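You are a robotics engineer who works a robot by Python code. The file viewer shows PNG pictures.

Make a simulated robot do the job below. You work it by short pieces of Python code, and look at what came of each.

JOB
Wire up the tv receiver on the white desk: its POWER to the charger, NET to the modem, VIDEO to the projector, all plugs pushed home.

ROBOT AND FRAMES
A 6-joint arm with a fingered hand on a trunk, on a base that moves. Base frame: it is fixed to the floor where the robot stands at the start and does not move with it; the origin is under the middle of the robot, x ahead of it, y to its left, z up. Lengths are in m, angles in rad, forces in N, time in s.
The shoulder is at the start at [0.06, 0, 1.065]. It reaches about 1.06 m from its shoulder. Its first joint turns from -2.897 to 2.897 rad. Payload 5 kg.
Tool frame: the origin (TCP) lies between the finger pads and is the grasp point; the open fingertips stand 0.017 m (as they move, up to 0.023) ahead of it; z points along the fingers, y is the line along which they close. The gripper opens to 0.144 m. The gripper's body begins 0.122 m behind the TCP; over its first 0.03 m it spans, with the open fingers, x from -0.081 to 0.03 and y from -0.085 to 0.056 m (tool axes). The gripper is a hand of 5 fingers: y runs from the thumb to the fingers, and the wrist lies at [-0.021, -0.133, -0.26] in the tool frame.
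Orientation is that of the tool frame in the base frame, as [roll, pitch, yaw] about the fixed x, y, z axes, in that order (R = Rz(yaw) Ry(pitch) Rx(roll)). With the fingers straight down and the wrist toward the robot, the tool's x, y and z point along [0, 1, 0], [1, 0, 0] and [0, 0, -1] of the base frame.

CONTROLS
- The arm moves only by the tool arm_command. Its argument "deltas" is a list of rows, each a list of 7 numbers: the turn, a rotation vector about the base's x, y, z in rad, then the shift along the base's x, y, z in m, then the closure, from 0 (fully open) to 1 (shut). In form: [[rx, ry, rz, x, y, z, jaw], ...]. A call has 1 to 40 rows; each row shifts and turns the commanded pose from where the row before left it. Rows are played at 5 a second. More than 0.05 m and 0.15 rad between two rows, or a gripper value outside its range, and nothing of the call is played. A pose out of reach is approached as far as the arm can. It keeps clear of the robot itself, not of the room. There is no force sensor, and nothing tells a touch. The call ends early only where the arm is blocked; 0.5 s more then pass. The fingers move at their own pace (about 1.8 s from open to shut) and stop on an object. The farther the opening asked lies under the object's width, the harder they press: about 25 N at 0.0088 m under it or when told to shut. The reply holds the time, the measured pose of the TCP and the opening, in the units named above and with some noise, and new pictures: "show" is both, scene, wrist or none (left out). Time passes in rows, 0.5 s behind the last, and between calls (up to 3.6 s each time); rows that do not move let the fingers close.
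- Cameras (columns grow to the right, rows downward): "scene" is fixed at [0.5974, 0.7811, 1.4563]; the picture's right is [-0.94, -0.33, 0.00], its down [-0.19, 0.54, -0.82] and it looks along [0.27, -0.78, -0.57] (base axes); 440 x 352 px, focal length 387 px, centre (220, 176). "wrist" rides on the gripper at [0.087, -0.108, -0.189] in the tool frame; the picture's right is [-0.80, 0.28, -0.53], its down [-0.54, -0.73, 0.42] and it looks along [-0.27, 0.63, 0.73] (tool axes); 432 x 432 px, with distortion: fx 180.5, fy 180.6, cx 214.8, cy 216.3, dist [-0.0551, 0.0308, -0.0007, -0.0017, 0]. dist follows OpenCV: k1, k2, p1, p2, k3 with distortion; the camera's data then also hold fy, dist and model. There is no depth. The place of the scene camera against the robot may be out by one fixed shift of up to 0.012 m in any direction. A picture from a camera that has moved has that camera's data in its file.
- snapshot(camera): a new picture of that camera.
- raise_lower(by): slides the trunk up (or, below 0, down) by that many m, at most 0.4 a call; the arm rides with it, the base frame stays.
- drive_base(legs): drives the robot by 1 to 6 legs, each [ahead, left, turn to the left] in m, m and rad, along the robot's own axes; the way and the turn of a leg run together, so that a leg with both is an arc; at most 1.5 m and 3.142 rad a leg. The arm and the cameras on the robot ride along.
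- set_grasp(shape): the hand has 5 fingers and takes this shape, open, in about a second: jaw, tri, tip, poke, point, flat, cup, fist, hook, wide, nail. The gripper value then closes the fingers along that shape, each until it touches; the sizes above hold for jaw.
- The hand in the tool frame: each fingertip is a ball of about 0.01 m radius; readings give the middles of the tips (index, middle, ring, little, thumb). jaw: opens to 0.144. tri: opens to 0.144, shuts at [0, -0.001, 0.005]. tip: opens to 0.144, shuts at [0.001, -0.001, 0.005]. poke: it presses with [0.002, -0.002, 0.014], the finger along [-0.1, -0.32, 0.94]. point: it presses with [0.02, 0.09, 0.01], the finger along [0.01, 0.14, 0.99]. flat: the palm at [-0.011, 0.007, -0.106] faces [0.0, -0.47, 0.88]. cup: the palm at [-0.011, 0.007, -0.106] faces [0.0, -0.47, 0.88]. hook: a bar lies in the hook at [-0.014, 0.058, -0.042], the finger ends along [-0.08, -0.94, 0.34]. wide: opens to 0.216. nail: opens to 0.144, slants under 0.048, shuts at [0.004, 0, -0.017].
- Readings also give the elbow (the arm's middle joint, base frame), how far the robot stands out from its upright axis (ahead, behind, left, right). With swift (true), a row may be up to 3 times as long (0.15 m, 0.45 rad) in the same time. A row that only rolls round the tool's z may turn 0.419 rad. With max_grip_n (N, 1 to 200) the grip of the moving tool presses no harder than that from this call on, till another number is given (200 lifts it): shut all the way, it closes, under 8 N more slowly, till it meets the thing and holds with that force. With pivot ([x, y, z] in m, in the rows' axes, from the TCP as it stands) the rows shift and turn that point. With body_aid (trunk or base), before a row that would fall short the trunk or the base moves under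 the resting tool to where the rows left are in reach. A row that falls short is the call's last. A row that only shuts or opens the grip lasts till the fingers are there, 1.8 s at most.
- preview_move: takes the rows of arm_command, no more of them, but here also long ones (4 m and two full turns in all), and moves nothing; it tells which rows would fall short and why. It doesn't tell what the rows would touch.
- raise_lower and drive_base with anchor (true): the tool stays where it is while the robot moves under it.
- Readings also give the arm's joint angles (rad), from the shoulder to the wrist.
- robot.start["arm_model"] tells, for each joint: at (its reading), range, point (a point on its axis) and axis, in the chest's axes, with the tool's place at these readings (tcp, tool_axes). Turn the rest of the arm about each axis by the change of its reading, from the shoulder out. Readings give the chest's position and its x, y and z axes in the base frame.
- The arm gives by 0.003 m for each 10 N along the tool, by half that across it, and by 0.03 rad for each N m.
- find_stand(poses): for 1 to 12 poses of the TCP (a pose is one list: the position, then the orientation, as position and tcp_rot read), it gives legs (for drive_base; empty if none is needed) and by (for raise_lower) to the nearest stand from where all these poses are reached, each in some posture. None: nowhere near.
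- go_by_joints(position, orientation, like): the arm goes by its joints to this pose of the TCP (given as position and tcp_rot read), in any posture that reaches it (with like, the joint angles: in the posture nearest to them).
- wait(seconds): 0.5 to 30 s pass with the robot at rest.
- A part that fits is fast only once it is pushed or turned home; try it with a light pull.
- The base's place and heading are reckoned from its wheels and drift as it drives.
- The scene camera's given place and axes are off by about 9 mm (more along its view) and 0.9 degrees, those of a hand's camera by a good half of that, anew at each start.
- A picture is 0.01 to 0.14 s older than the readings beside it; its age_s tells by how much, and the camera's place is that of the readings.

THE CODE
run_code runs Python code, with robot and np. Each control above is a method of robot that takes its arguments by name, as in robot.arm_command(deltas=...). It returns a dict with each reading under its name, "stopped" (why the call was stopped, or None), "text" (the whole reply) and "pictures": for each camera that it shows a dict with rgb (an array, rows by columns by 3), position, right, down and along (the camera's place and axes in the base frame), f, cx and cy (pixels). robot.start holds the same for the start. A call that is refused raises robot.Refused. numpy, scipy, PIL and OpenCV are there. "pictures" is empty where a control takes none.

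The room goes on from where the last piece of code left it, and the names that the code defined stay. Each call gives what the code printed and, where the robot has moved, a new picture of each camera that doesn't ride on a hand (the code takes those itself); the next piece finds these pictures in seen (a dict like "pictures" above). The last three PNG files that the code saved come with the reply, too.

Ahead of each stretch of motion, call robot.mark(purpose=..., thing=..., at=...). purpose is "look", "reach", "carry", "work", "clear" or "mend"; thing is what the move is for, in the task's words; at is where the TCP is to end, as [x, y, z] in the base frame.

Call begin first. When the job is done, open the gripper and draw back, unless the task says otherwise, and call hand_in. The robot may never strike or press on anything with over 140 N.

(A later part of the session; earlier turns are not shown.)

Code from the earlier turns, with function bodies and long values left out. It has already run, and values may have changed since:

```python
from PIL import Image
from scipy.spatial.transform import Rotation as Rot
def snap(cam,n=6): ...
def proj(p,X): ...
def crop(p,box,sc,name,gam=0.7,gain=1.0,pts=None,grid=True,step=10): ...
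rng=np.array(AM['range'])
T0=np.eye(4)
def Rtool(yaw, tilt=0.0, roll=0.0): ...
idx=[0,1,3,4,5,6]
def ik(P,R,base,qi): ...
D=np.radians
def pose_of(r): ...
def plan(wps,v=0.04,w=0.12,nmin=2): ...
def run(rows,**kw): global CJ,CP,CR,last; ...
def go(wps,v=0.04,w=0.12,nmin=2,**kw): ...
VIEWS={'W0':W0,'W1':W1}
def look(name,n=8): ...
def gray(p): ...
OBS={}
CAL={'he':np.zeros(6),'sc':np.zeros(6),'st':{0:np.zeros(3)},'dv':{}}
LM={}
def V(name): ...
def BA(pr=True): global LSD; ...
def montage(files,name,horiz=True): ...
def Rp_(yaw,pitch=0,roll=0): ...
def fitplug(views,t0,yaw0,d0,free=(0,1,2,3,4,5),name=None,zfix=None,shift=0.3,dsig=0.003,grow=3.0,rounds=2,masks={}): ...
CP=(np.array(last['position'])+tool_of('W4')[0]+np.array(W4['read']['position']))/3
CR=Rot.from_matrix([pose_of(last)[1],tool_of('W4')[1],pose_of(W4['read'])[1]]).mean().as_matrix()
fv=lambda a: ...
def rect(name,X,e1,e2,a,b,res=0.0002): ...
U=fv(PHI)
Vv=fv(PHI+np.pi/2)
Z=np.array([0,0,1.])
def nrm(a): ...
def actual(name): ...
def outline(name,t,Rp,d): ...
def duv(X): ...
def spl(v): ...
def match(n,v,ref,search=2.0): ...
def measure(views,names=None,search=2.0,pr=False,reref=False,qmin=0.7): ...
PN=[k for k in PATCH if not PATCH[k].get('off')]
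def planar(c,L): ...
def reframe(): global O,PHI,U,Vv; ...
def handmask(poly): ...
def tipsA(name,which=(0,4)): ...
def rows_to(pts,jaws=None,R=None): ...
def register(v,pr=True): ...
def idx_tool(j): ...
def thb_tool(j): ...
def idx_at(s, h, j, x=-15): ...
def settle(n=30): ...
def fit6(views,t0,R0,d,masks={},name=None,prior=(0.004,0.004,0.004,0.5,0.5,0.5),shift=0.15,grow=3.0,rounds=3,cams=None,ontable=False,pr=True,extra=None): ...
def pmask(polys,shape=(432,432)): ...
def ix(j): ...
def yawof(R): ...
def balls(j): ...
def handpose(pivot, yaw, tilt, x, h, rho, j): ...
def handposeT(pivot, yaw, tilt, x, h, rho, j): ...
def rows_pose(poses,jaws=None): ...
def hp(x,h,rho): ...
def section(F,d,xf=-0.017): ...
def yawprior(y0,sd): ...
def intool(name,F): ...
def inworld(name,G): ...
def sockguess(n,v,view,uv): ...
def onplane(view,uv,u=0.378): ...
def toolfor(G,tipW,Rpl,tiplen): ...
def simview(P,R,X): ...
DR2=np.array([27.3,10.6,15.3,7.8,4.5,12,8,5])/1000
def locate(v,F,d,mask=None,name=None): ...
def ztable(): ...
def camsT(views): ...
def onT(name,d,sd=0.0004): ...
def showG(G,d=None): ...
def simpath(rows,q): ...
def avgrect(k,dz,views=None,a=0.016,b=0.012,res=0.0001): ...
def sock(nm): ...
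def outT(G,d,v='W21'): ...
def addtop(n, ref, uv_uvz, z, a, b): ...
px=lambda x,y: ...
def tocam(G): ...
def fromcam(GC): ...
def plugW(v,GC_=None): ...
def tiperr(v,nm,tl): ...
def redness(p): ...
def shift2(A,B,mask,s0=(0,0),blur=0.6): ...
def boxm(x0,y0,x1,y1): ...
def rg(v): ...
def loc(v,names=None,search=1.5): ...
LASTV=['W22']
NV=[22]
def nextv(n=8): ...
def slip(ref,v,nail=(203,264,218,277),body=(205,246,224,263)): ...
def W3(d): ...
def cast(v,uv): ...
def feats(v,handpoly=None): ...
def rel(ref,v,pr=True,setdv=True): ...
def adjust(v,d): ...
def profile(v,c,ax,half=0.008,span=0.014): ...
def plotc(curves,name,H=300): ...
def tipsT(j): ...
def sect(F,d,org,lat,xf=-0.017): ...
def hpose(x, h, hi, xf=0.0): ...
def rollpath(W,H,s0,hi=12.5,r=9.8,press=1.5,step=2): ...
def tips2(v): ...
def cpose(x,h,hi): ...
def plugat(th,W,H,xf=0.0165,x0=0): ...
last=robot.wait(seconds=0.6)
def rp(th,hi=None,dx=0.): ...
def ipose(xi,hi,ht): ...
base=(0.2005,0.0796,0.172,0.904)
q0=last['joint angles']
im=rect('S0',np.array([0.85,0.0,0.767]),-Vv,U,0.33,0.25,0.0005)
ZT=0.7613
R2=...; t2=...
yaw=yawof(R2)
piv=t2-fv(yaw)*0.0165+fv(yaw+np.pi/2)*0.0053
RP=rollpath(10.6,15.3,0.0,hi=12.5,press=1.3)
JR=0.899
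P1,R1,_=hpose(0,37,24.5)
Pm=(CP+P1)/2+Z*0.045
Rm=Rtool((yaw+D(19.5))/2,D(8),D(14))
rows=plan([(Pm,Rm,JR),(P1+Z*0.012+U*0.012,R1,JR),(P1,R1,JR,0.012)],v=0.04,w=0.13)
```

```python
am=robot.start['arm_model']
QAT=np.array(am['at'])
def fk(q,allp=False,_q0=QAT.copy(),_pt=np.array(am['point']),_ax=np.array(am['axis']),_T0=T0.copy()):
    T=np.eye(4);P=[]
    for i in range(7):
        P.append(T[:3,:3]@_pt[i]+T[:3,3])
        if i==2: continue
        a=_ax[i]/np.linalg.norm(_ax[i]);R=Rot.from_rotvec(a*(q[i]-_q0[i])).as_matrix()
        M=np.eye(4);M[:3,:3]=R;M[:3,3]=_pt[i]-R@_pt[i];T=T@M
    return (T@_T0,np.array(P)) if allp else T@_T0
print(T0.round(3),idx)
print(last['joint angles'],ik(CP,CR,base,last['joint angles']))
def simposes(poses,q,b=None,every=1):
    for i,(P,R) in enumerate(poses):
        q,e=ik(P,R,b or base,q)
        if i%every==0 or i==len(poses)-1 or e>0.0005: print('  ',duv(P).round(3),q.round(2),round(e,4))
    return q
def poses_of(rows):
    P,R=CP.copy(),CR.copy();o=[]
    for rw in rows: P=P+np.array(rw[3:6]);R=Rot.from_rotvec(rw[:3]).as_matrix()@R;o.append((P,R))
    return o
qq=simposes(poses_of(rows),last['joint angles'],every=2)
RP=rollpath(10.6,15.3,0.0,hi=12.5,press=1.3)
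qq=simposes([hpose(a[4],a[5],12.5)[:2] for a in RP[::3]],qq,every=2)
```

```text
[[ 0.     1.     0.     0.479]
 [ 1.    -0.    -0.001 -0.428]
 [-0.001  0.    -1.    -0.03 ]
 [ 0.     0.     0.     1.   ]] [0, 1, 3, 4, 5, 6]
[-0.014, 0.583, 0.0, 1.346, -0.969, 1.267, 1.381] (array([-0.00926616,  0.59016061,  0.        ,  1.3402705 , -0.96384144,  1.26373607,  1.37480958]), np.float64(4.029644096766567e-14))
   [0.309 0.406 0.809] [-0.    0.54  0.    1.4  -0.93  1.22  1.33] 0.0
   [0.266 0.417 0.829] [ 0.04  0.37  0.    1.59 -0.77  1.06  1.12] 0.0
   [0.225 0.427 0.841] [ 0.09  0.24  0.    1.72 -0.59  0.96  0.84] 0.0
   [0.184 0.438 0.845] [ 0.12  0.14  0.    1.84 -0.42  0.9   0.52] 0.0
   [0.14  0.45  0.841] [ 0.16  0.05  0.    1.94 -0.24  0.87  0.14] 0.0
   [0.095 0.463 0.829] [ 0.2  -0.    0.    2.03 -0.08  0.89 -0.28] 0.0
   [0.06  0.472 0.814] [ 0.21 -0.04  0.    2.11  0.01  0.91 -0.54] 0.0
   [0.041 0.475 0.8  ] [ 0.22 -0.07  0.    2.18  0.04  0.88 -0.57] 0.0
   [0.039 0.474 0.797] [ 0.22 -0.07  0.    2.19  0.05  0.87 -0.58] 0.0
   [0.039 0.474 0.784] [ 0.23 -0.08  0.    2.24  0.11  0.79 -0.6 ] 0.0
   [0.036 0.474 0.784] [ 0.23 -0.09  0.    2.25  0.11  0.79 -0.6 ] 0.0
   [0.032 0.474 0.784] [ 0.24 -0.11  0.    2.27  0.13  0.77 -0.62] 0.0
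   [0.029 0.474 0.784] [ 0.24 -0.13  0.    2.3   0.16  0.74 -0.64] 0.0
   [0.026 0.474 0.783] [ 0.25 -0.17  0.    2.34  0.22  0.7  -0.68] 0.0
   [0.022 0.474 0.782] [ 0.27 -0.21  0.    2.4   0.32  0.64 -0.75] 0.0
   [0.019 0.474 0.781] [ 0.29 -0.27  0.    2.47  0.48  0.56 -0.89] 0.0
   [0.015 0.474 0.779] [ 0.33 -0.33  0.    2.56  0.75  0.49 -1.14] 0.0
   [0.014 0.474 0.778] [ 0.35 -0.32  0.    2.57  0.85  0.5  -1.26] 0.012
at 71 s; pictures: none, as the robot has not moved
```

```python
robot.mark(purpose='reach',thing='charger plug of the red lead',at=P1.tolist())
r=robot.drive_base(legs=[[-0.04,0,0]]);last=r;print(r['stopped'],r['robot x, y, heading'],r['position'],r['chest position'])
def rebase(r):
    global CP,CR,base
    P,R=pose_of(r);CP,CR=P.copy(),R.copy();base=(r['chest position'][0]-0.0018,r['chest position'][1],r['robot x, y, heading'][2],r['chest position'][2])
rebase(r);STAND=2;CAL['st'][2]=np.zeros(3)
def nextv(n=8):
    NV[0]+=1;v='W%d'%NV[0];settle();look(v,n);VIEWS[v]['stand']=STAND;VIEWS['S'+v[1:]]=snap('scene',8);return v
Pm=(CP+P1)/2+Z*0.035;Rm=Rtool((yaw+D(19.5))/2,D(8),D(14))
rows=plan([(Pm,Rm,JR),(P1+Z*0.012+U*0.012,R1,JR),(P1+Z*0.003,R1,JR,0.012)],v=0.04,w=0.13)
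for r_ in rows: r_[6]=JR
qq=simposes(poses_of(rows),last['joint angles'],every=5);qq=simposes([hpose(a[4],a[5],12.5)[:2] for a in RP[::3]],qq,every=5)
run(rows)
OBS.pop('red2c',None)
v=nextv();measure([v],names=PN,search=4.0);BA(False);register(v);print(CAL['st'])
print(tips2(v))
crop(VIEWS[v],(175,228,235,298),12,'a1.png',gam=0.6,step=5,pts=outline(v,t2,R2,DR2))
crop(VIEWS['S'+v[1:]],(250,210,320,280),12,'a2.png',gam=0.6,step=10,pts=outline('S'+v[1:],t2,R2,DR2))
montage(['a1.png','a2.png'],'a.png')
crop(VIEWS[v],(0,0,432,432),2.3,'b.png',gam=0.7,step=50)
```

```text
None [0.1606, 0.0714, 0.174] [0.929, 0.1144, 0.8014] [0.1622, 0.0732, 0.9032]
   [0.273 0.409 0.806] [-0.    0.56  0.    1.38 -0.93  1.22  1.34] 0.0
   [0.183 0.434 0.833] [ 0.1   0.25  0.    1.73 -0.51  0.92  0.7 ] 0.0
   [0.093 0.462 0.824] [ 0.18  0.1   0.    1.93 -0.09  0.89 -0.23] 0.0
   [0.039 0.474 0.8  ] [ 0.2   0.03  0.    2.07  0.03  0.89 -0.55] 0.0
   [0.039 0.474 0.784] [ 0.21  0.03  0.    2.12  0.09  0.8  -0.57] 0.0
   [0.031 0.474 0.784] [ 0.22 -0.01  0.    2.17  0.13  0.76 -0.59] 0.0
   [0.022 0.474 0.782] [ 0.24 -0.1   0.    2.29  0.31  0.62 -0.71] 0.0
   [0.014 0.474 0.778] [ 0.3  -0.23  0.    2.51  0.98  0.42 -1.32] 0.0
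t 75.0 stop None pos [0.6736 0.1364 0.8006] err mm [-3.6 -0.1  0.9] rot err [ 0.0014  0.0009 -0.0011] open 0.0144
  idx [0.0013, 0.0161, 0.0052] thumb [-0.0001, -0.0192, 0.0036] q [0.204, 0.016, 0.0, 2.08, 0.028, 0.89, -0.55] chest [0.1632, 0.0736, 0.9027]
W37 n 16 rms 0.03 dv [ 0.2 -0.  -0.1  0.   0.   0.3] TCP [0.6748 0.1365 0.8014] vs cmd [-2.4 -0.   1.8] [ 0.0013  0.0021 -0.    ]
{0: array([-0.00178093, -0.00315916,  0.0050432 ]), 2: array([ 0.00011126,  0.0006631 , -0.00085526])}
[[1.5, -30.7, 29.2], [0.4, 2.3, 41.8]]
at 75 s; pictures: scene, a.png, b.png
```

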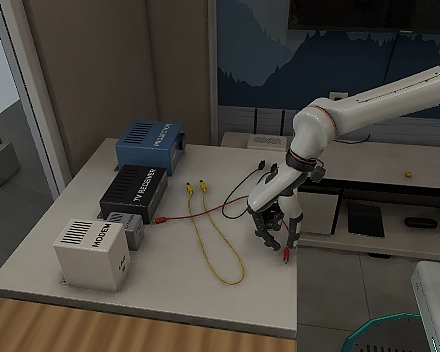

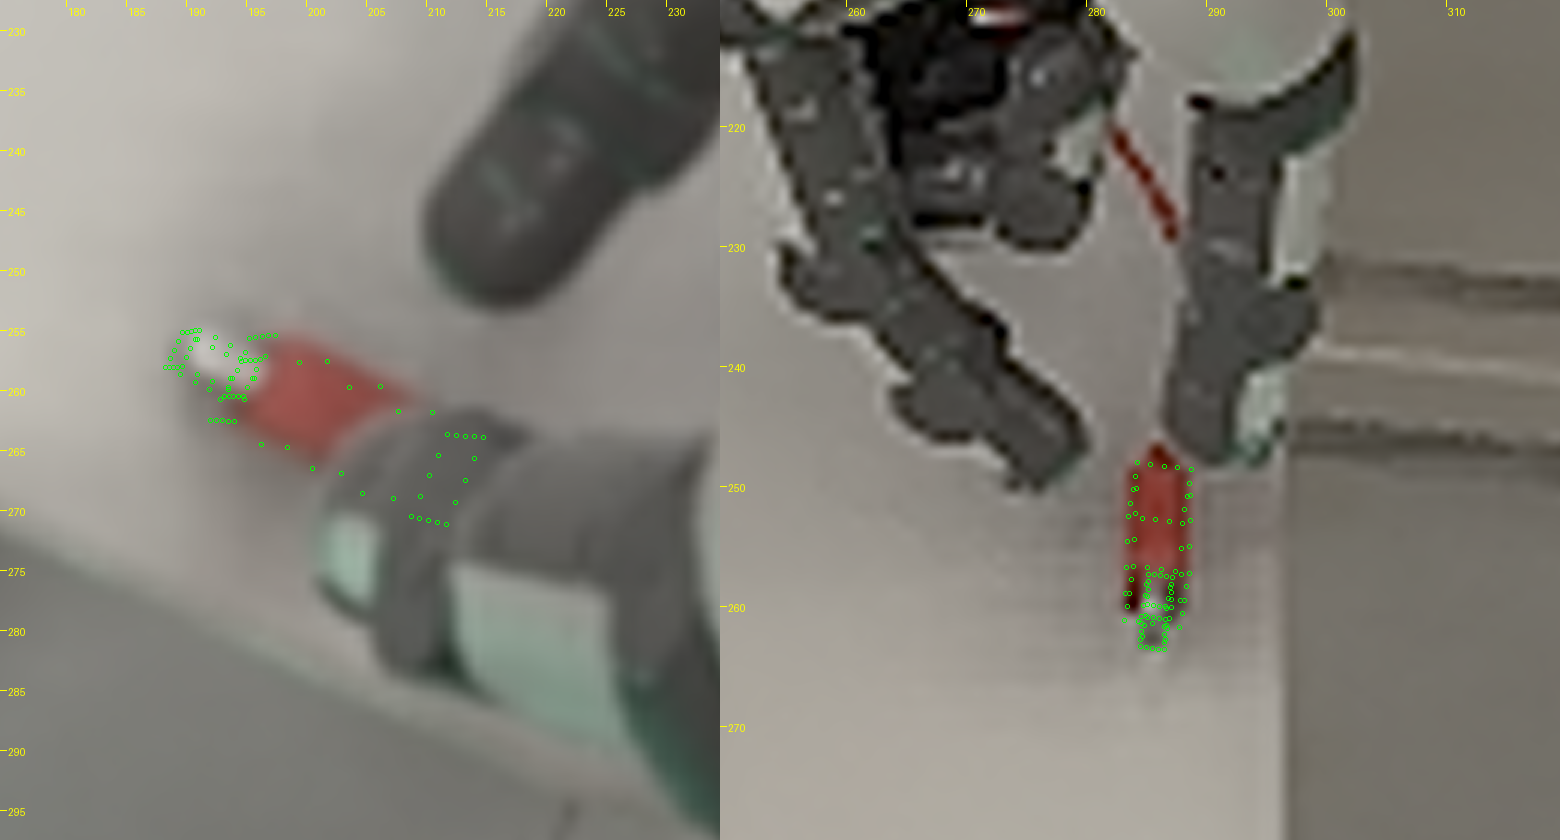

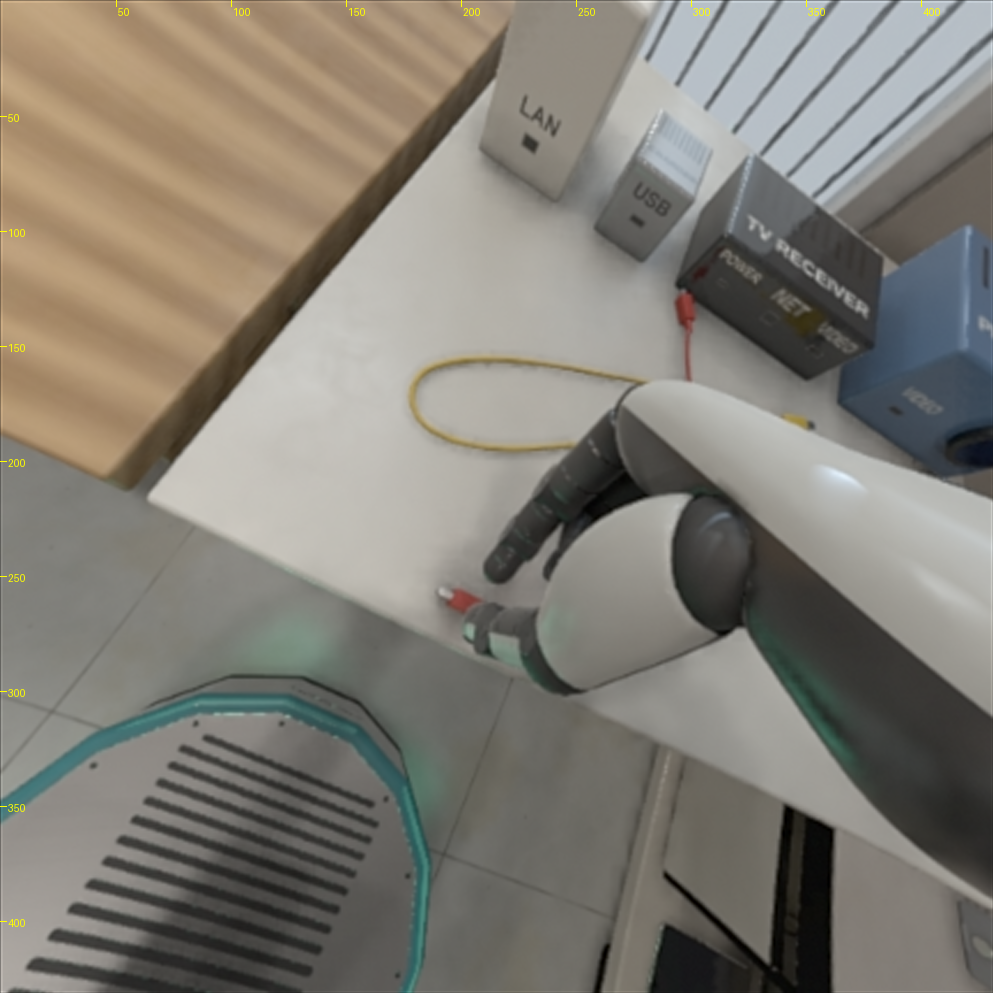

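```python
m37=pmask([[(199,290),(199.5,271),(202,265),(207,261),(215,260),(240,262),(240,300)],[(208,235),(240,235),(240,254),(210,254)]])
mS37=pmask([[(287,235),(300,235),(300,249.5),(287,249.5)],[(270,235),(281,235),(281,251),(270,251)]],(352,440))
t,y,d=fitplug(['W37','S37','W19','W9','W21'][:4],t2,yawof(R2),DR2,free=(0,1,2,3),name='a.png',shift=0.2,dsig=0.001,zfix=ZT,masks={'W37':m37,'S37':mS37})
t,y,d=fitplug(['W37','S37'],t2,yawof(R2),DR2,free=(1,2),shift=0.1,dsig=0.001,masks={'W37':m37,'S37':mS37})
t,R,c=fit6(['W37','S37'],t2,R2,DR2,masks={'W37':m37,'S37':mS37},shift=0.1,prior=(0.004,0.004,0.004,0.01,0.01,0.2),ontable=True);print(duv(t),sect((t,R),DR2,piv,fv(yaw+np.pi/2)).tolist());F37=(t,R)
print('nail',shift2(gray(VIEWS['W28']),gray(VIEWS['W37']),boxm(203,268,218,281),(-0.5,1.5)),'index',shift2(gray(VIEWS['W28']),gray(VIEWS['W37']),boxm(208,236,224,256),(0.3,-0.8)))
```

```text
front [0.6612 0.1505 0.7684] yaw 101.0 dims mm [19.  10.1 14.1  8.4  4.5 12.   8.   5. ] bottom 0.7613 shifts [[0.09, -0.04], [0.2, -0.28], [-0.11, 0.11], [0.39, -0.3]] cost 709.3 sd [0.09 0.15 1.02 0.08 0.18 0.12 0.36 0.11]
front [0.6609 0.1511 0.7709] yaw 102.1 dims mm [27.3 10.  14.5  7.8  4.5 12.   8.   5. ] bottom 0.7636 shifts [[0.06, 0.04], [0.02, 0.04]] cost 128.2 sd [0.12 0.22 0.6  0.15 0.29 0.7 ]
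front [0.6612 0.1505 0.7692] roll -1.8 pitch-up -1.1 yaw 101.6 shifts [[0.03, -0.04], [0.04, -0.06]] cost 124.3 sd mm [0.18 0.19 0.22] deg [0.5 0.5 0.5]
[0.0256833  0.49117807 0.76919646] [[-11.4, 0.7], [-0.8, 0.4], [-0.3, 15.7], [-10.9, 16.0]]
nail (array([0.05, 1.56]), np.float64(0.762)) index (array([ 0.64, -0.18]), np.float64(0.89))
at 75 s; pictures: a.png
```

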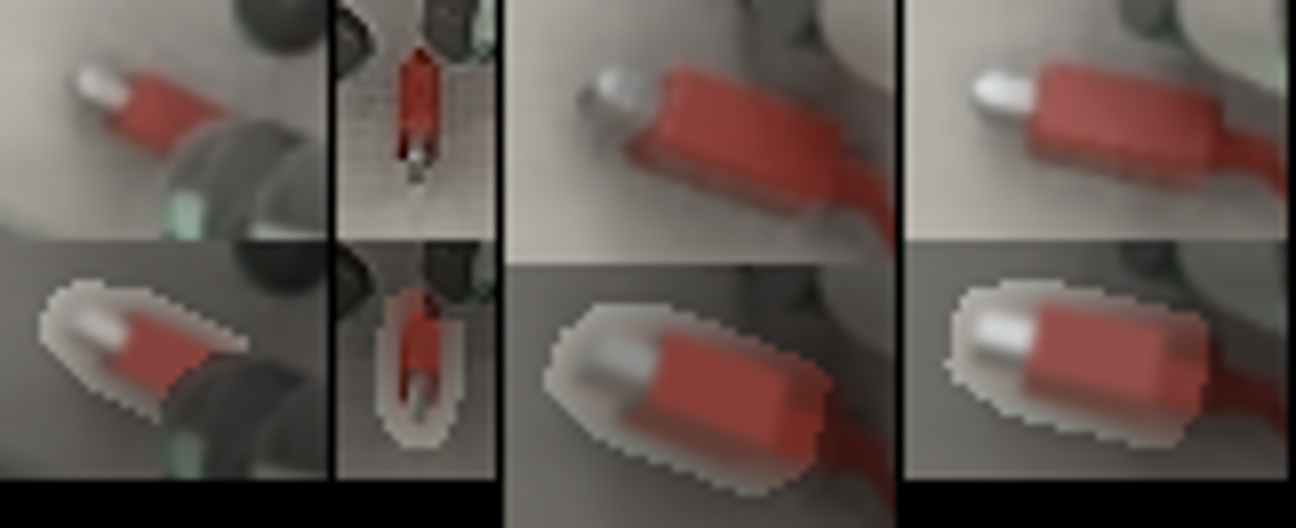

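```python
DR2=np.array([0.0273,0.0102,0.0155,0.0084,0.0045,0.012,0.008,0.005])
yaw=D(101.3);piv=F37[0]-fv(yaw)*0.0165+fv(yaw+np.pi/2)*0.0051;piv[2]=ZT
TI=np.array([0.001,0.0161,0.0058]);TT=np.array([0.0001,-0.0190,0.0042]);print(tips2('W37'))
Pa,Ra=actual('W37');OFF=Pa-CP;ROFF=Ra@CR.T;print(OFF,Rot.from_matrix(ROFF).as_rotvec())
HI=12.8;RP=rollpath(10.2,15.5,0.0,hi=HI,press=1.4);print(RP[::3].round(1))
poses=[cpose(0.0,35,23.3),cpose(0.0,29,17.5),cpose(0.0,26,14.5),cpose(0.0,24.3,13.2)]+[rp(t) for t in (4,13,22,31,40,48)]
robot.mark(purpose='work',thing='charger plug of the red lead',at=poses[-1][0].tolist())
run(rows_pose(poses))
v=nextv();rel('W37',v);print(tips2(v))
print('nail',shift2(gray(VIEWS['W37']),gray(VIEWS[v]),boxm(202,269,218,283),(0,0.5)))
F=plugat(48,0.0102,0.0155)
crop(VIEWS[v],(185,238,230,283),18,'a1.png',gam=0.6,step=5,pts=outline(v,*F,DR2))
crop(VIEWS['S'+v[1:]],(270,230,310,270),20,'a2.png',gam=0.6,step=10)
montage(['a1.png','a2.png'],'a.png')
```

```text
[[1.8, -29.2, 29.7], [1.0, 3.6, 42.2]]
[-0.00237983 -0.00000461  0.00175198] [ 0.00126931  0.00212867 -0.00001588]
[[ 0.   0.   0.  25.3  0.  23.9 18.5 13.7]
 [ 6.   1.   1.6 25.3  1.6 23.9 18.4 13.2]
 [12.   2.   3.3 25.2  3.2 23.8 18.2 12.4]
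 [18.   3.   5.  25.   4.8 23.6 17.9 11.4]
 [24.   3.9  6.7 24.7  6.5 23.3 17.4 10.1]
 [30.   4.8  8.5 24.3  8.1 23.  16.8  8.7]
 [36.   5.7 10.2 23.8  9.9 22.5 15.9  7.4]
 [42.   6.6 12.1 23.2 11.6 21.9 14.8  6.2]
 [48.   7.4 13.9 22.4 13.3 21.1 13.5  5.1]
 [54.   8.1 15.7 21.4 15.1 20.2 11.8  4.2]
 [60.   8.8 17.5 20.3 16.8 19.1  9.9  3.4]
 [66.   9.4 19.3 18.9 18.5 17.8  7.6  2.7]
 [72.  10.  21.  17.4 20.1 16.3  5.1  2.2]
 [78.  10.2 22.5 15.6 21.6 14.6  2.2  1.7]
 [84.  10.2 24.  13.6 22.9 12.7 -1.1  1.4]
 [90.  10.2 25.2 11.4 24.1 10.7 -4.6  1.2]]
t 77.5 stop None pos [0.6651 0.1325 0.783 ] err mm [-2.8 -1.3  2. ] rot err [-0.0004  0.0005 -0.0007] open 0.0177
  idx [0.0013, 0.0161, 0.0052] thumb [-0.0001, -0.0192, 0.0036] q [0.234, -0.065, 0.0, 2.238, 0.225, 0.684, -0.667] chest [0.1631, 0.0736, 0.9027]
W37 -> W38 n 83 near 29 chi 1.83 dTCP [-10.36  -1.88 -14.86] drot [  -3.7 -117.7    8.9] sd [0.19 0.09 0.06]
[[0.1, -19.9, 16.5], [-0.9, 14.1, 25.1]]
nail (array([-0.51,  0.06]), np.float64(0.808))
at 77 s; pictures: scene, a.png
```

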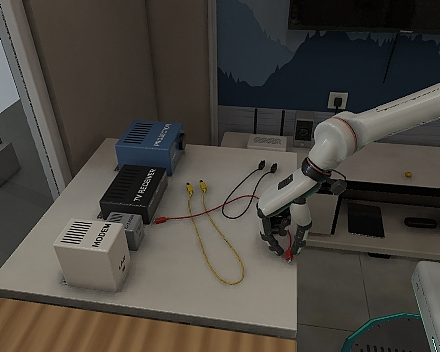

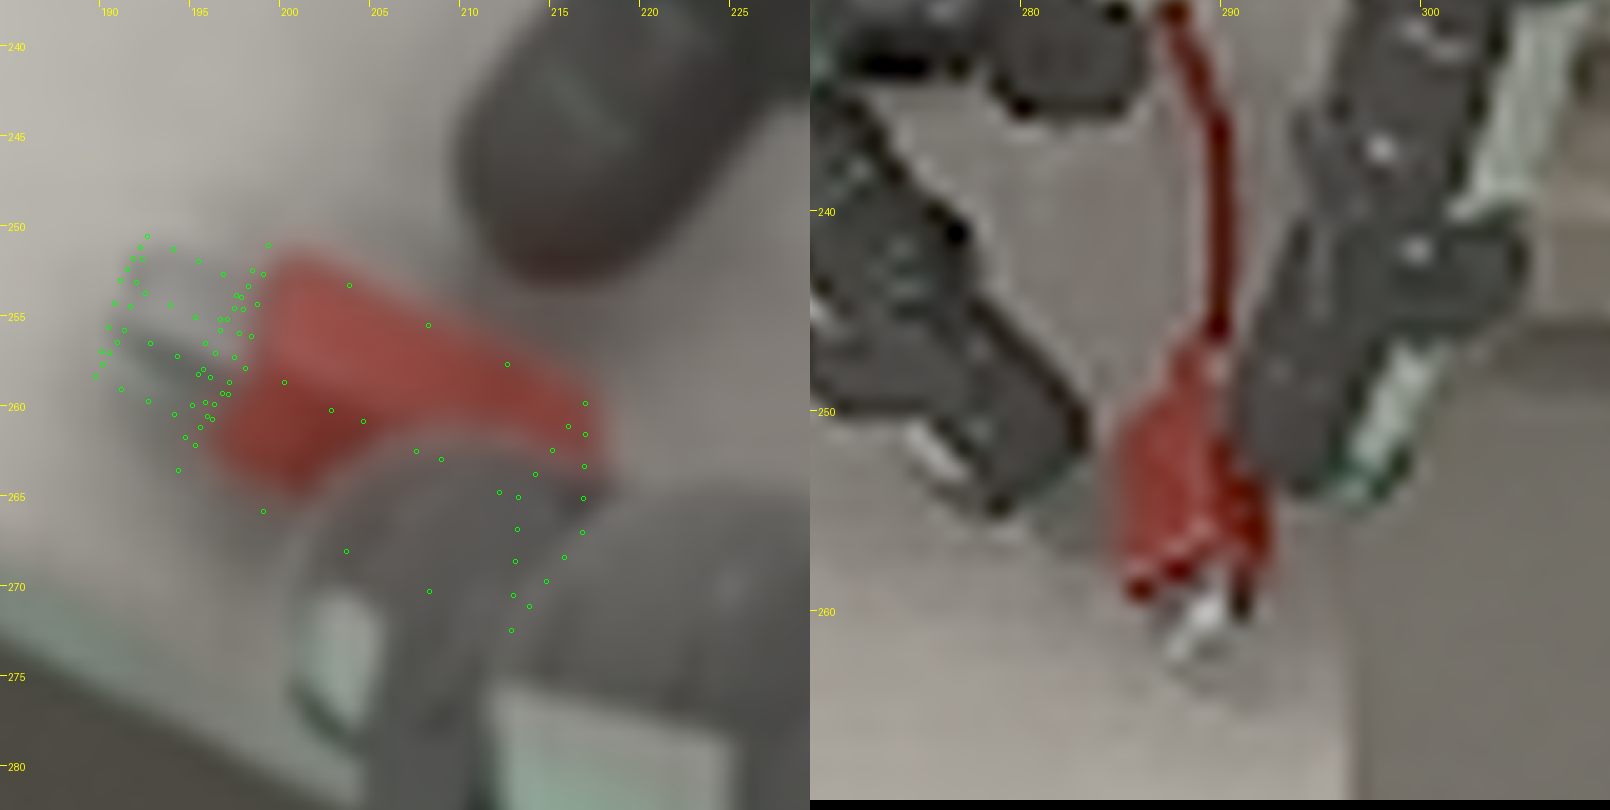

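```python
CAL['dv']['W38']=CAL['dv']['W37'].copy();register('W38');print(tips2('W38'))
m38=pmask([[(199,290),(199.5,271),(202,264.5),(207,260.5),(213,260),(217,263),(240,263),(240,300)],[(208,235),(240,235),(240,254),(210,254.5)]])
mS38=pmask([[(290,235),(310,235),(310,256),(293,255.5),(290,252)],[(270,235),(283.5,235),(283.5,254),(280,257),(270,257)],[(296,250),(310,250),(310,270),(296,270)]],(352,440))
for vs in (['W38'],['S38'],['W38','S38']):
    t,R,c=fit6(vs,*plugat(48,0.0102,0.0155),DR2,masks={k:{'W38':m38,'S38':mS38}[k] for k in vs},ontable=True,shift=0.1,prior=(0.003,0.004,0.004,0.3,0.05,0.1),name='f.png' if len(vs)==2 else None)
    print('  ',sect((t,R),DR2,piv,fv(yaw+np.pi/2)).tolist(),(t-piv)@fv(yaw))
```

```text
W38 n 18 rms 0.046 dv [ 0.4 -0.2  0.3 -0.1  0.1  0.1] TCP [0.6653 0.1323 0.7836] vs cmd [-2.6 -1.6  2.6] [-0.0004  0.0007 -0.0005]
[[-0.4, -20.3, 13.7], [-1.5, 13.9, 22.0]]
front [0.6541 0.1481 0.7705] roll -42.2 pitch-up -0.7 yaw 102.6 shifts [[-0.03, -0.01]] cost 137.5 sd mm [0.23 0.23 0.31] deg [1.2 1.  0.8]
   [[-7.0, 7.0], [0.5, 0.2], [10.9, 11.7], [3.4, 18.5]] 0.0155892292562192
front [0.6526 0.1494 0.7705] roll -27.3 pitch-up -4.9 yaw 104.6 shifts [[-0.0, 0.0]] cost 57.7 sd mm [0.58 0.42 0.43] deg [2.7 1.5 1.3]
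   [[-5.5, 6.1], [3.5, 1.4], [10.7, 15.2], [1.6, 19.8]] 0.017143734502184364
front [0.6541 0.1482 0.7704] roll -41.9 pitch-up -1.0 yaw 102.5 shifts [[0.01, 0.0], [-0.0, 0.06]] cost 203.5 sd mm [0.21 0.2  0.26] deg [1.1 0.8 0.7]
   [[-7.0, 7.0], [0.6, 0.2], [10.9, 11.7], [3.4, 18.5]] 0.015644146878298324
at 77 s; pictures: f.png
```

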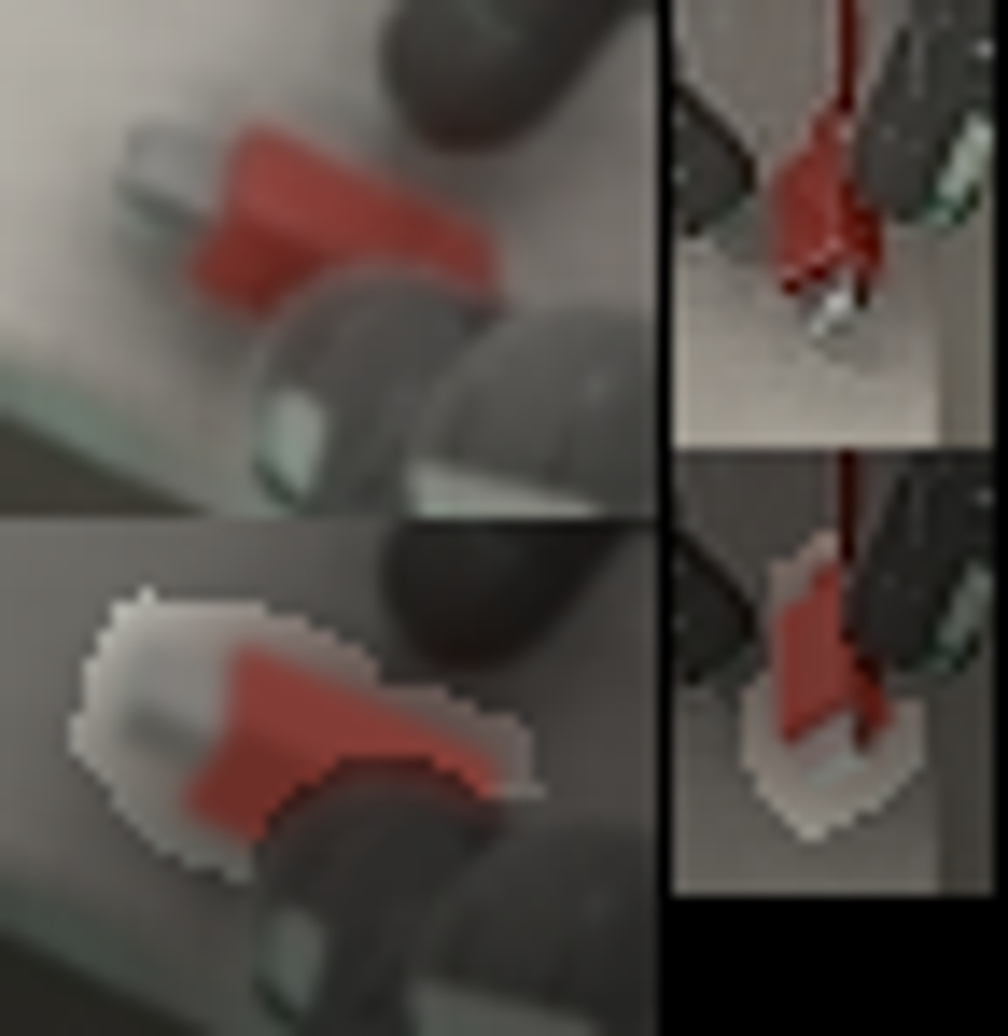

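```python
def pressed(x,h,d=1.2,px=0.6):
    c=np.array([x-px,h]);c=c/np.linalg.norm(c);return x-d*c[0],h-d*c[1]
poses=[cpose(*pressed(x,h),12.6) for x,h in [(15.5,21.2),(17.2,20.0),(18.7,18.8),(19.9,17.7)]]
robot.mark(purpose='work',thing='charger plug of the red lead',at=poses[-1][0].tolist())
run(rows_pose(poses))
def reg(v,prev=None):
    prev=prev or 'W%d'%(int(v[1:])-1);CAL['dv'][v]=CAL['dv'].get(prev,np.zeros(6)).copy();LASTV[0]=prev;loc(v,PN)
v=nextv();reg(v);print(tips2(v))
t,R,c=fit6([v],*plugat(60,0.0102,0.0155,x0=0.0006),DR2,masks={v:m38},ontable=True,shift=0.02,prior=(0.003,0.004,0.004,0.3,0.05,0.1))
print('  ',sect((t,R),DR2,piv,fv(yaw+np.pi/2)).tolist(),(t-piv)@fv(yaw))
crop(VIEWS[v],(185,238,230,283),18,'a1.png',gam=0.6,step=5,pts=outline(v,t,R,DR2))
crop(VIEWS['S'+v[1:]],(272,232,312,272),20,'a2.png',gam=0.6,step=10)
montage(['a1.png','a2.png'],'a.png')
```

```text
t 79.5 stop None pos [0.6588 0.1304 0.7798] err mm [-3.4 -2.3  0.8] rot err [0.0023 0.0013 0.0012] open 0.0144
  idx [0.0009, 0.0171, 0.0063] thumb [-0.0001, -0.0192, 0.0036] q [0.262, -0.141, 0.0, 2.354, 0.457, 0.55, -0.845] chest [0.163, 0.0735, 0.9027]
W39 n 18 rms 0.062 TCP-cmd (u,v,z) [-2.57 -0.7   1.82] rot [ 1.3  1.3 -0.7]
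[[-0.0, -15.6, 12.7], [-1.1, 19.3, 16.9]]
front [0.6545 0.148  0.7685] roll -72.9 pitch-up -3.1 yaw 97.5 shifts [[-0.0, -0.0]] cost 263.3 sd mm [0.1  0.22 0.28] deg [0.8 0.6 0.7]
   [[-5.8, 10.7], [-2.8, 1.0], [12.0, 5.5], [9.0, 15.2]] 0.015386698532917019
at 80 s; pictures: scene, a.png
```

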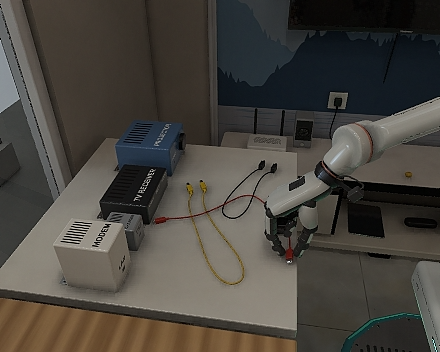

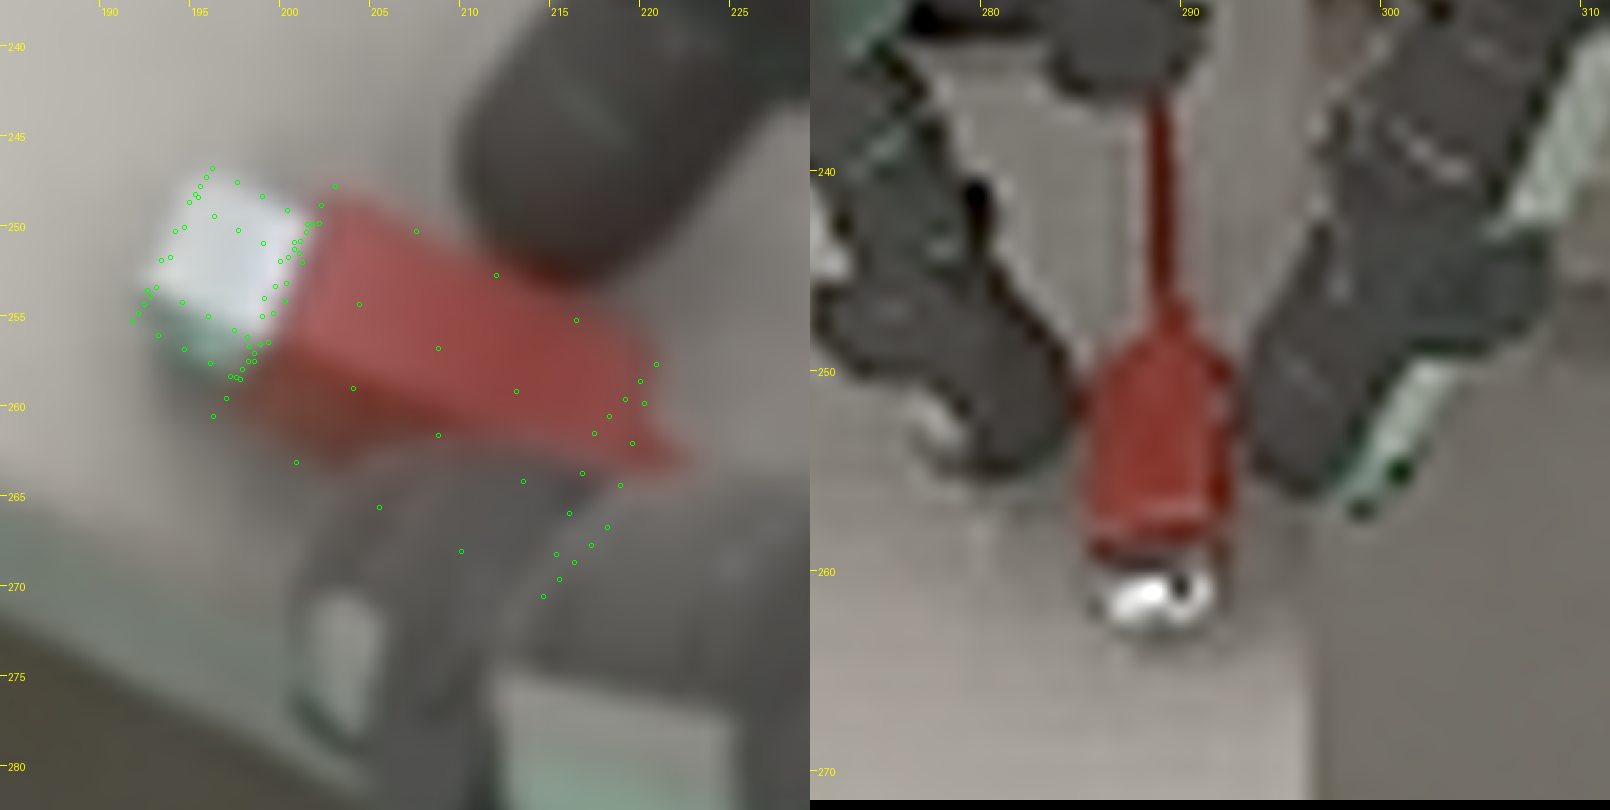

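```python
poses=[cpose(x,h,hi) for x,h,hi in [(19.9,15.2,12.4),(20.8,13.5,12.1),(21.5,11.9,11.9),(22.0,10.5,11.7),(22.1,9.8,11.6)]]
simposes(poses[-1:],last['joint angles'])
robot.mark(purpose='work',thing='charger plug of the red lead',at=poses[-1][0].tolist())
run(rows_pose(poses))
v=nextv();reg(v);print(tips2(v))
t,R,c=fit6([v],*plugat(85,0.0102,0.0155,x0=-0.002),DR2,masks={v:m38},ontable=True,shift=0.02,prior=(0.003,0.004,0.004,0.3,0.05,0.1))
print('  ',sect((t,R),DR2,piv,fv(yaw+np.pi/2)).tolist(),(t-piv)@fv(yaw))
crop(VIEWS[v],(185,238,230,283),18,'a1.png',gam=0.6,step=5,pts=outline(v,t,R,DR2))
crop(VIEWS['S'+v[1:]],(272,232,312,272),20,'a2.png',gam=0.6,step=10)
montage(['a1.png','a2.png'],'a.png')
```

```text
[0.02  0.473 0.775] [ 0.3  -0.21  0.    2.5   1.03  0.42 -1.38] 0.0
t 81.0 stop None pos [0.6557 0.1299 0.7763] err mm [-2.8 -2.   1.1] rot err [-0.0009  0.0028  0.0021] open 0.0156
  idx [0.0009, 0.0171, 0.0063] thumb [0.0001, -0.0179, 0.0037] q [0.309, -0.218, 0.0, 2.505, 1.0, 0.429, -1.363] chest [0.1628, 0.0736, 0.9027]
W40 n 7 rms 0.038 TCP-cmd (u,v,z) [-2.42 -0.83  2.43] rot [-0.9  5.9  1.5]
[[-0.1, -12.9, 12.2], [-1.3, 22.2, 10.6]]
front [0.6546 0.1483 0.7663] roll -91.1 pitch-up -4.1 yaw 99.6 shifts [[-0.01, -0.0]] cost 284.4 sd mm [0.07 0.28 0.19] deg [0.5 0.4 0.9]
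   [[-5.3, 11.5], [-5.5, 1.3], [10.0, 1.0], [10.2, 11.2]] 0.015710657402494495
at 81 s; pictures: scene, a.png
```

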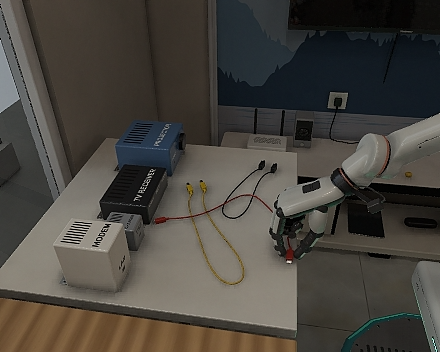

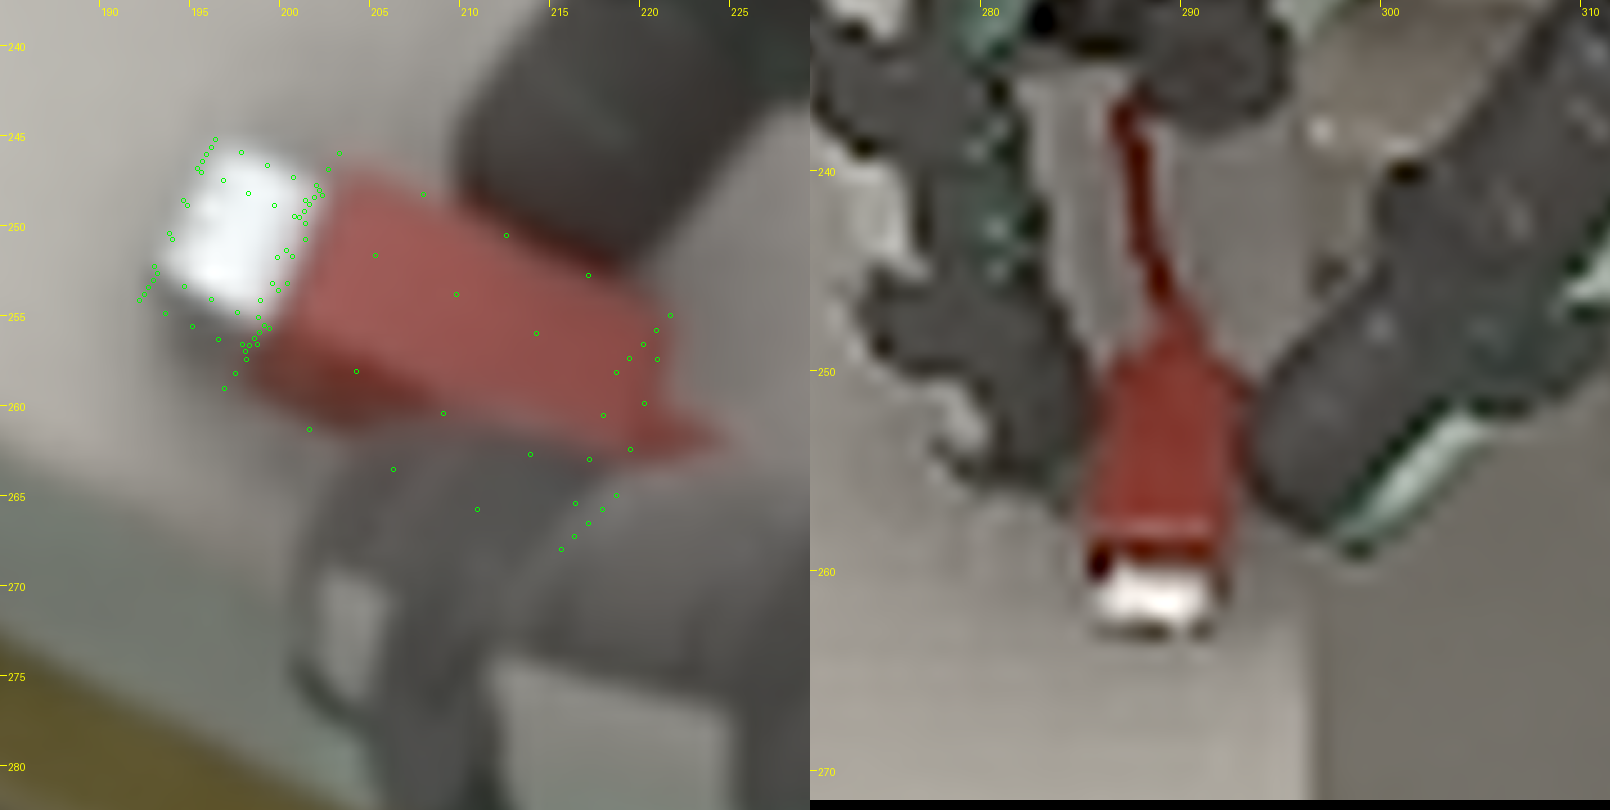

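```python
robot.mark(purpose='work',thing='charger plug of the red lead',at=CP.tolist())
run([[0,0,0,0,0,0,1.0]],max_grip_n=15)
v=nextv();reg(v);print(tips2(v))
m41=pmask([[(199,290),(199.5,269),(202,263),(207,260),(213,260.5),(217,263),(240,263),(240,300)],[(208,235),(240,235),(240,252),(219,253.5),(209,249.5)]])
t,R,c=fit6([v],*plugat(90,0.0102,0.0155,x0=-0.005),DR2,masks={v:m41},ontable=True,shift=0.02,prior=(0.003,0.004,0.004,0.3,0.05,0.1))
print('  ',sect((t,R),DR2,piv,fv(yaw+np.pi/2)).tolist(),(t-piv)@fv(yaw));F41=(t,R);showG(intool(v,F41))
crop(VIEWS[v],(185,238,230,283),18,'a1.png',gam=0.6,step=5,pts=outline(v,t,R,DR2))
crop(VIEWS['S'+v[1:]],(272,232,312,272),20,'a2.png',gam=0.6,step=10,pts=outline('S'+v[1:],t,R,DR2))
montage(['a1.png','a2.png'],'a.png')
```

```text
t 81.8 stop None pos [0.6553 0.13   0.7762] err mm [-3.2 -1.9  1. ] rot err [0.0014 0.0063 0.0025] open 0.015
  idx [0.0004, 0.0146, 0.0046] thumb [0.0005, -0.0177, 0.0041] q [0.309, -0.22, 0.0, 2.505, 0.993, 0.429, -1.356] chest [0.1627, 0.0736, 0.9027]
W41 n 7 rms 0.031 TCP-cmd (u,v,z) [-2.65 -0.47  2.32] rot [-0.3  7.3  1. ]
[[0.2, -12.6, 12.1], [-0.9, 22.5, 10.5]]
front [0.6531 0.1483 0.767 ] roll -96.4 pitch-up -5.8 yaw 100.1 shifts [[-0.0, 0.0]] cost 303.6 sd mm [0.06 0.27 0.17] deg [0.7 0.4 0.8]
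   [[-3.6, 13.3], [-4.7, 3.2], [10.7, 1.5], [11.8, 11.6]] 0.015963158200361777
G front mm [15.93 -0.26 12.87] axis [0.971 0.013 0.237] wide [ 0.007 -1.     0.025]
at 82 s; pictures: scene, a.png
```

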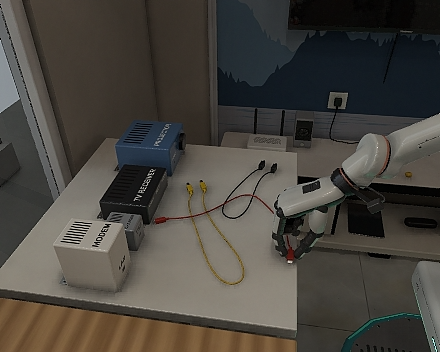

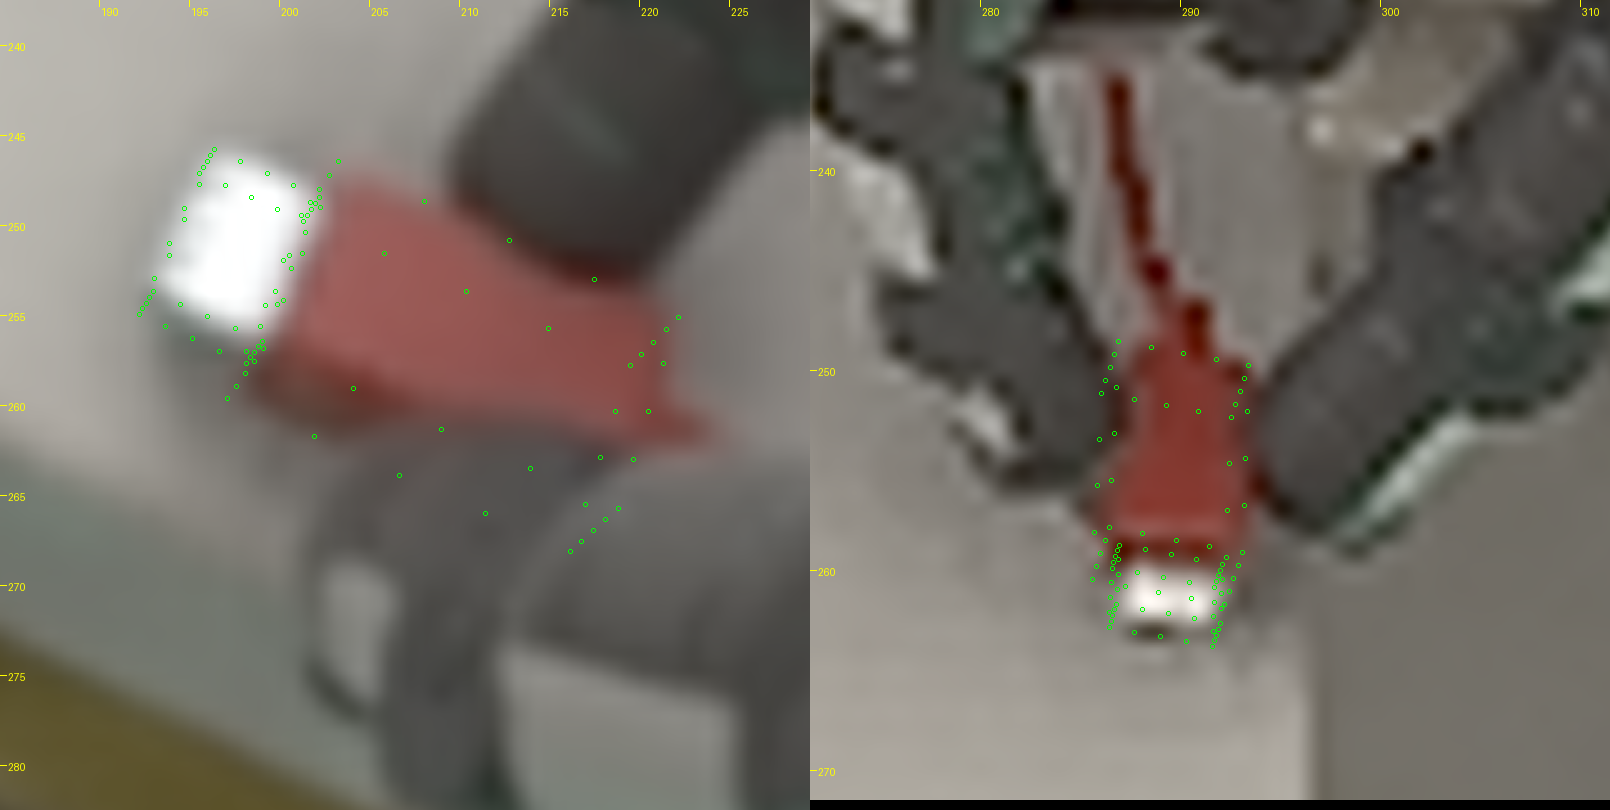

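```python
P1=CP+Z*0.022+U*0.018
robot.mark(purpose='carry',thing='charger plug of the red lead',at=P1.tolist())
go([(CP+Z*0.006+U*0.001,CR,1.0,0.004),(P1,Rtool(D(99),D(11),D(0)),1.0)],v=0.012)
v=nextv();reg(v);s='S'+v[1:]
G=intool('W41',F41);F=inworld(v,G)
print('nail',shift2(gray(VIEWS['W41']),gray(VIEWS[v]),boxm(202,267,218,281)),'plug',shift2(redness(VIEWS['W41']),redness(VIEWS[v]),boxm(196,243,226,265)))
uv=proj(V(s),F[0])[0].round().astype(int)
crop(VIEWS[v],(185,238,230,283),18,'a1.png',gam=0.6,step=5,pts=outline(v,*F,DR2))
crop(VIEWS[s],(uv[0]-20,uv[1]-26,uv[0]+20,uv[1]+14),20,'a2.png',gam=0.6,step=5,pts=outline(s,*F,DR2))
montage(['a1.png','a2.png'],'a.png')
```

```text
t 83.2 stop None pos [0.6734 0.1349 0.7977] err mm [-2.8 -0.3  0.5] rot err [-0.0012  0.0014 -0.0026] open 0.0151
  idx [0.0013, 0.0141, 0.0044] thumb [-0.0004, -0.0142, 0.003] q [0.291, -0.164, 0.0, 2.361, 0.632, 0.534, -0.96] chest [0.1632, 0.0736, 0.9027]
W42 n 17 rms 0.066 TCP-cmd (u,v,z) [-1.44 -0.3   1.38] rot [-0.6 -0.5 -0.5]
nail (array([ 0.47, -2.26]), np.float64(0.935)) plug (array([ 0.13, -2.68]), np.float64(0.959))
at 89 s; pictures: scene, a.png
```

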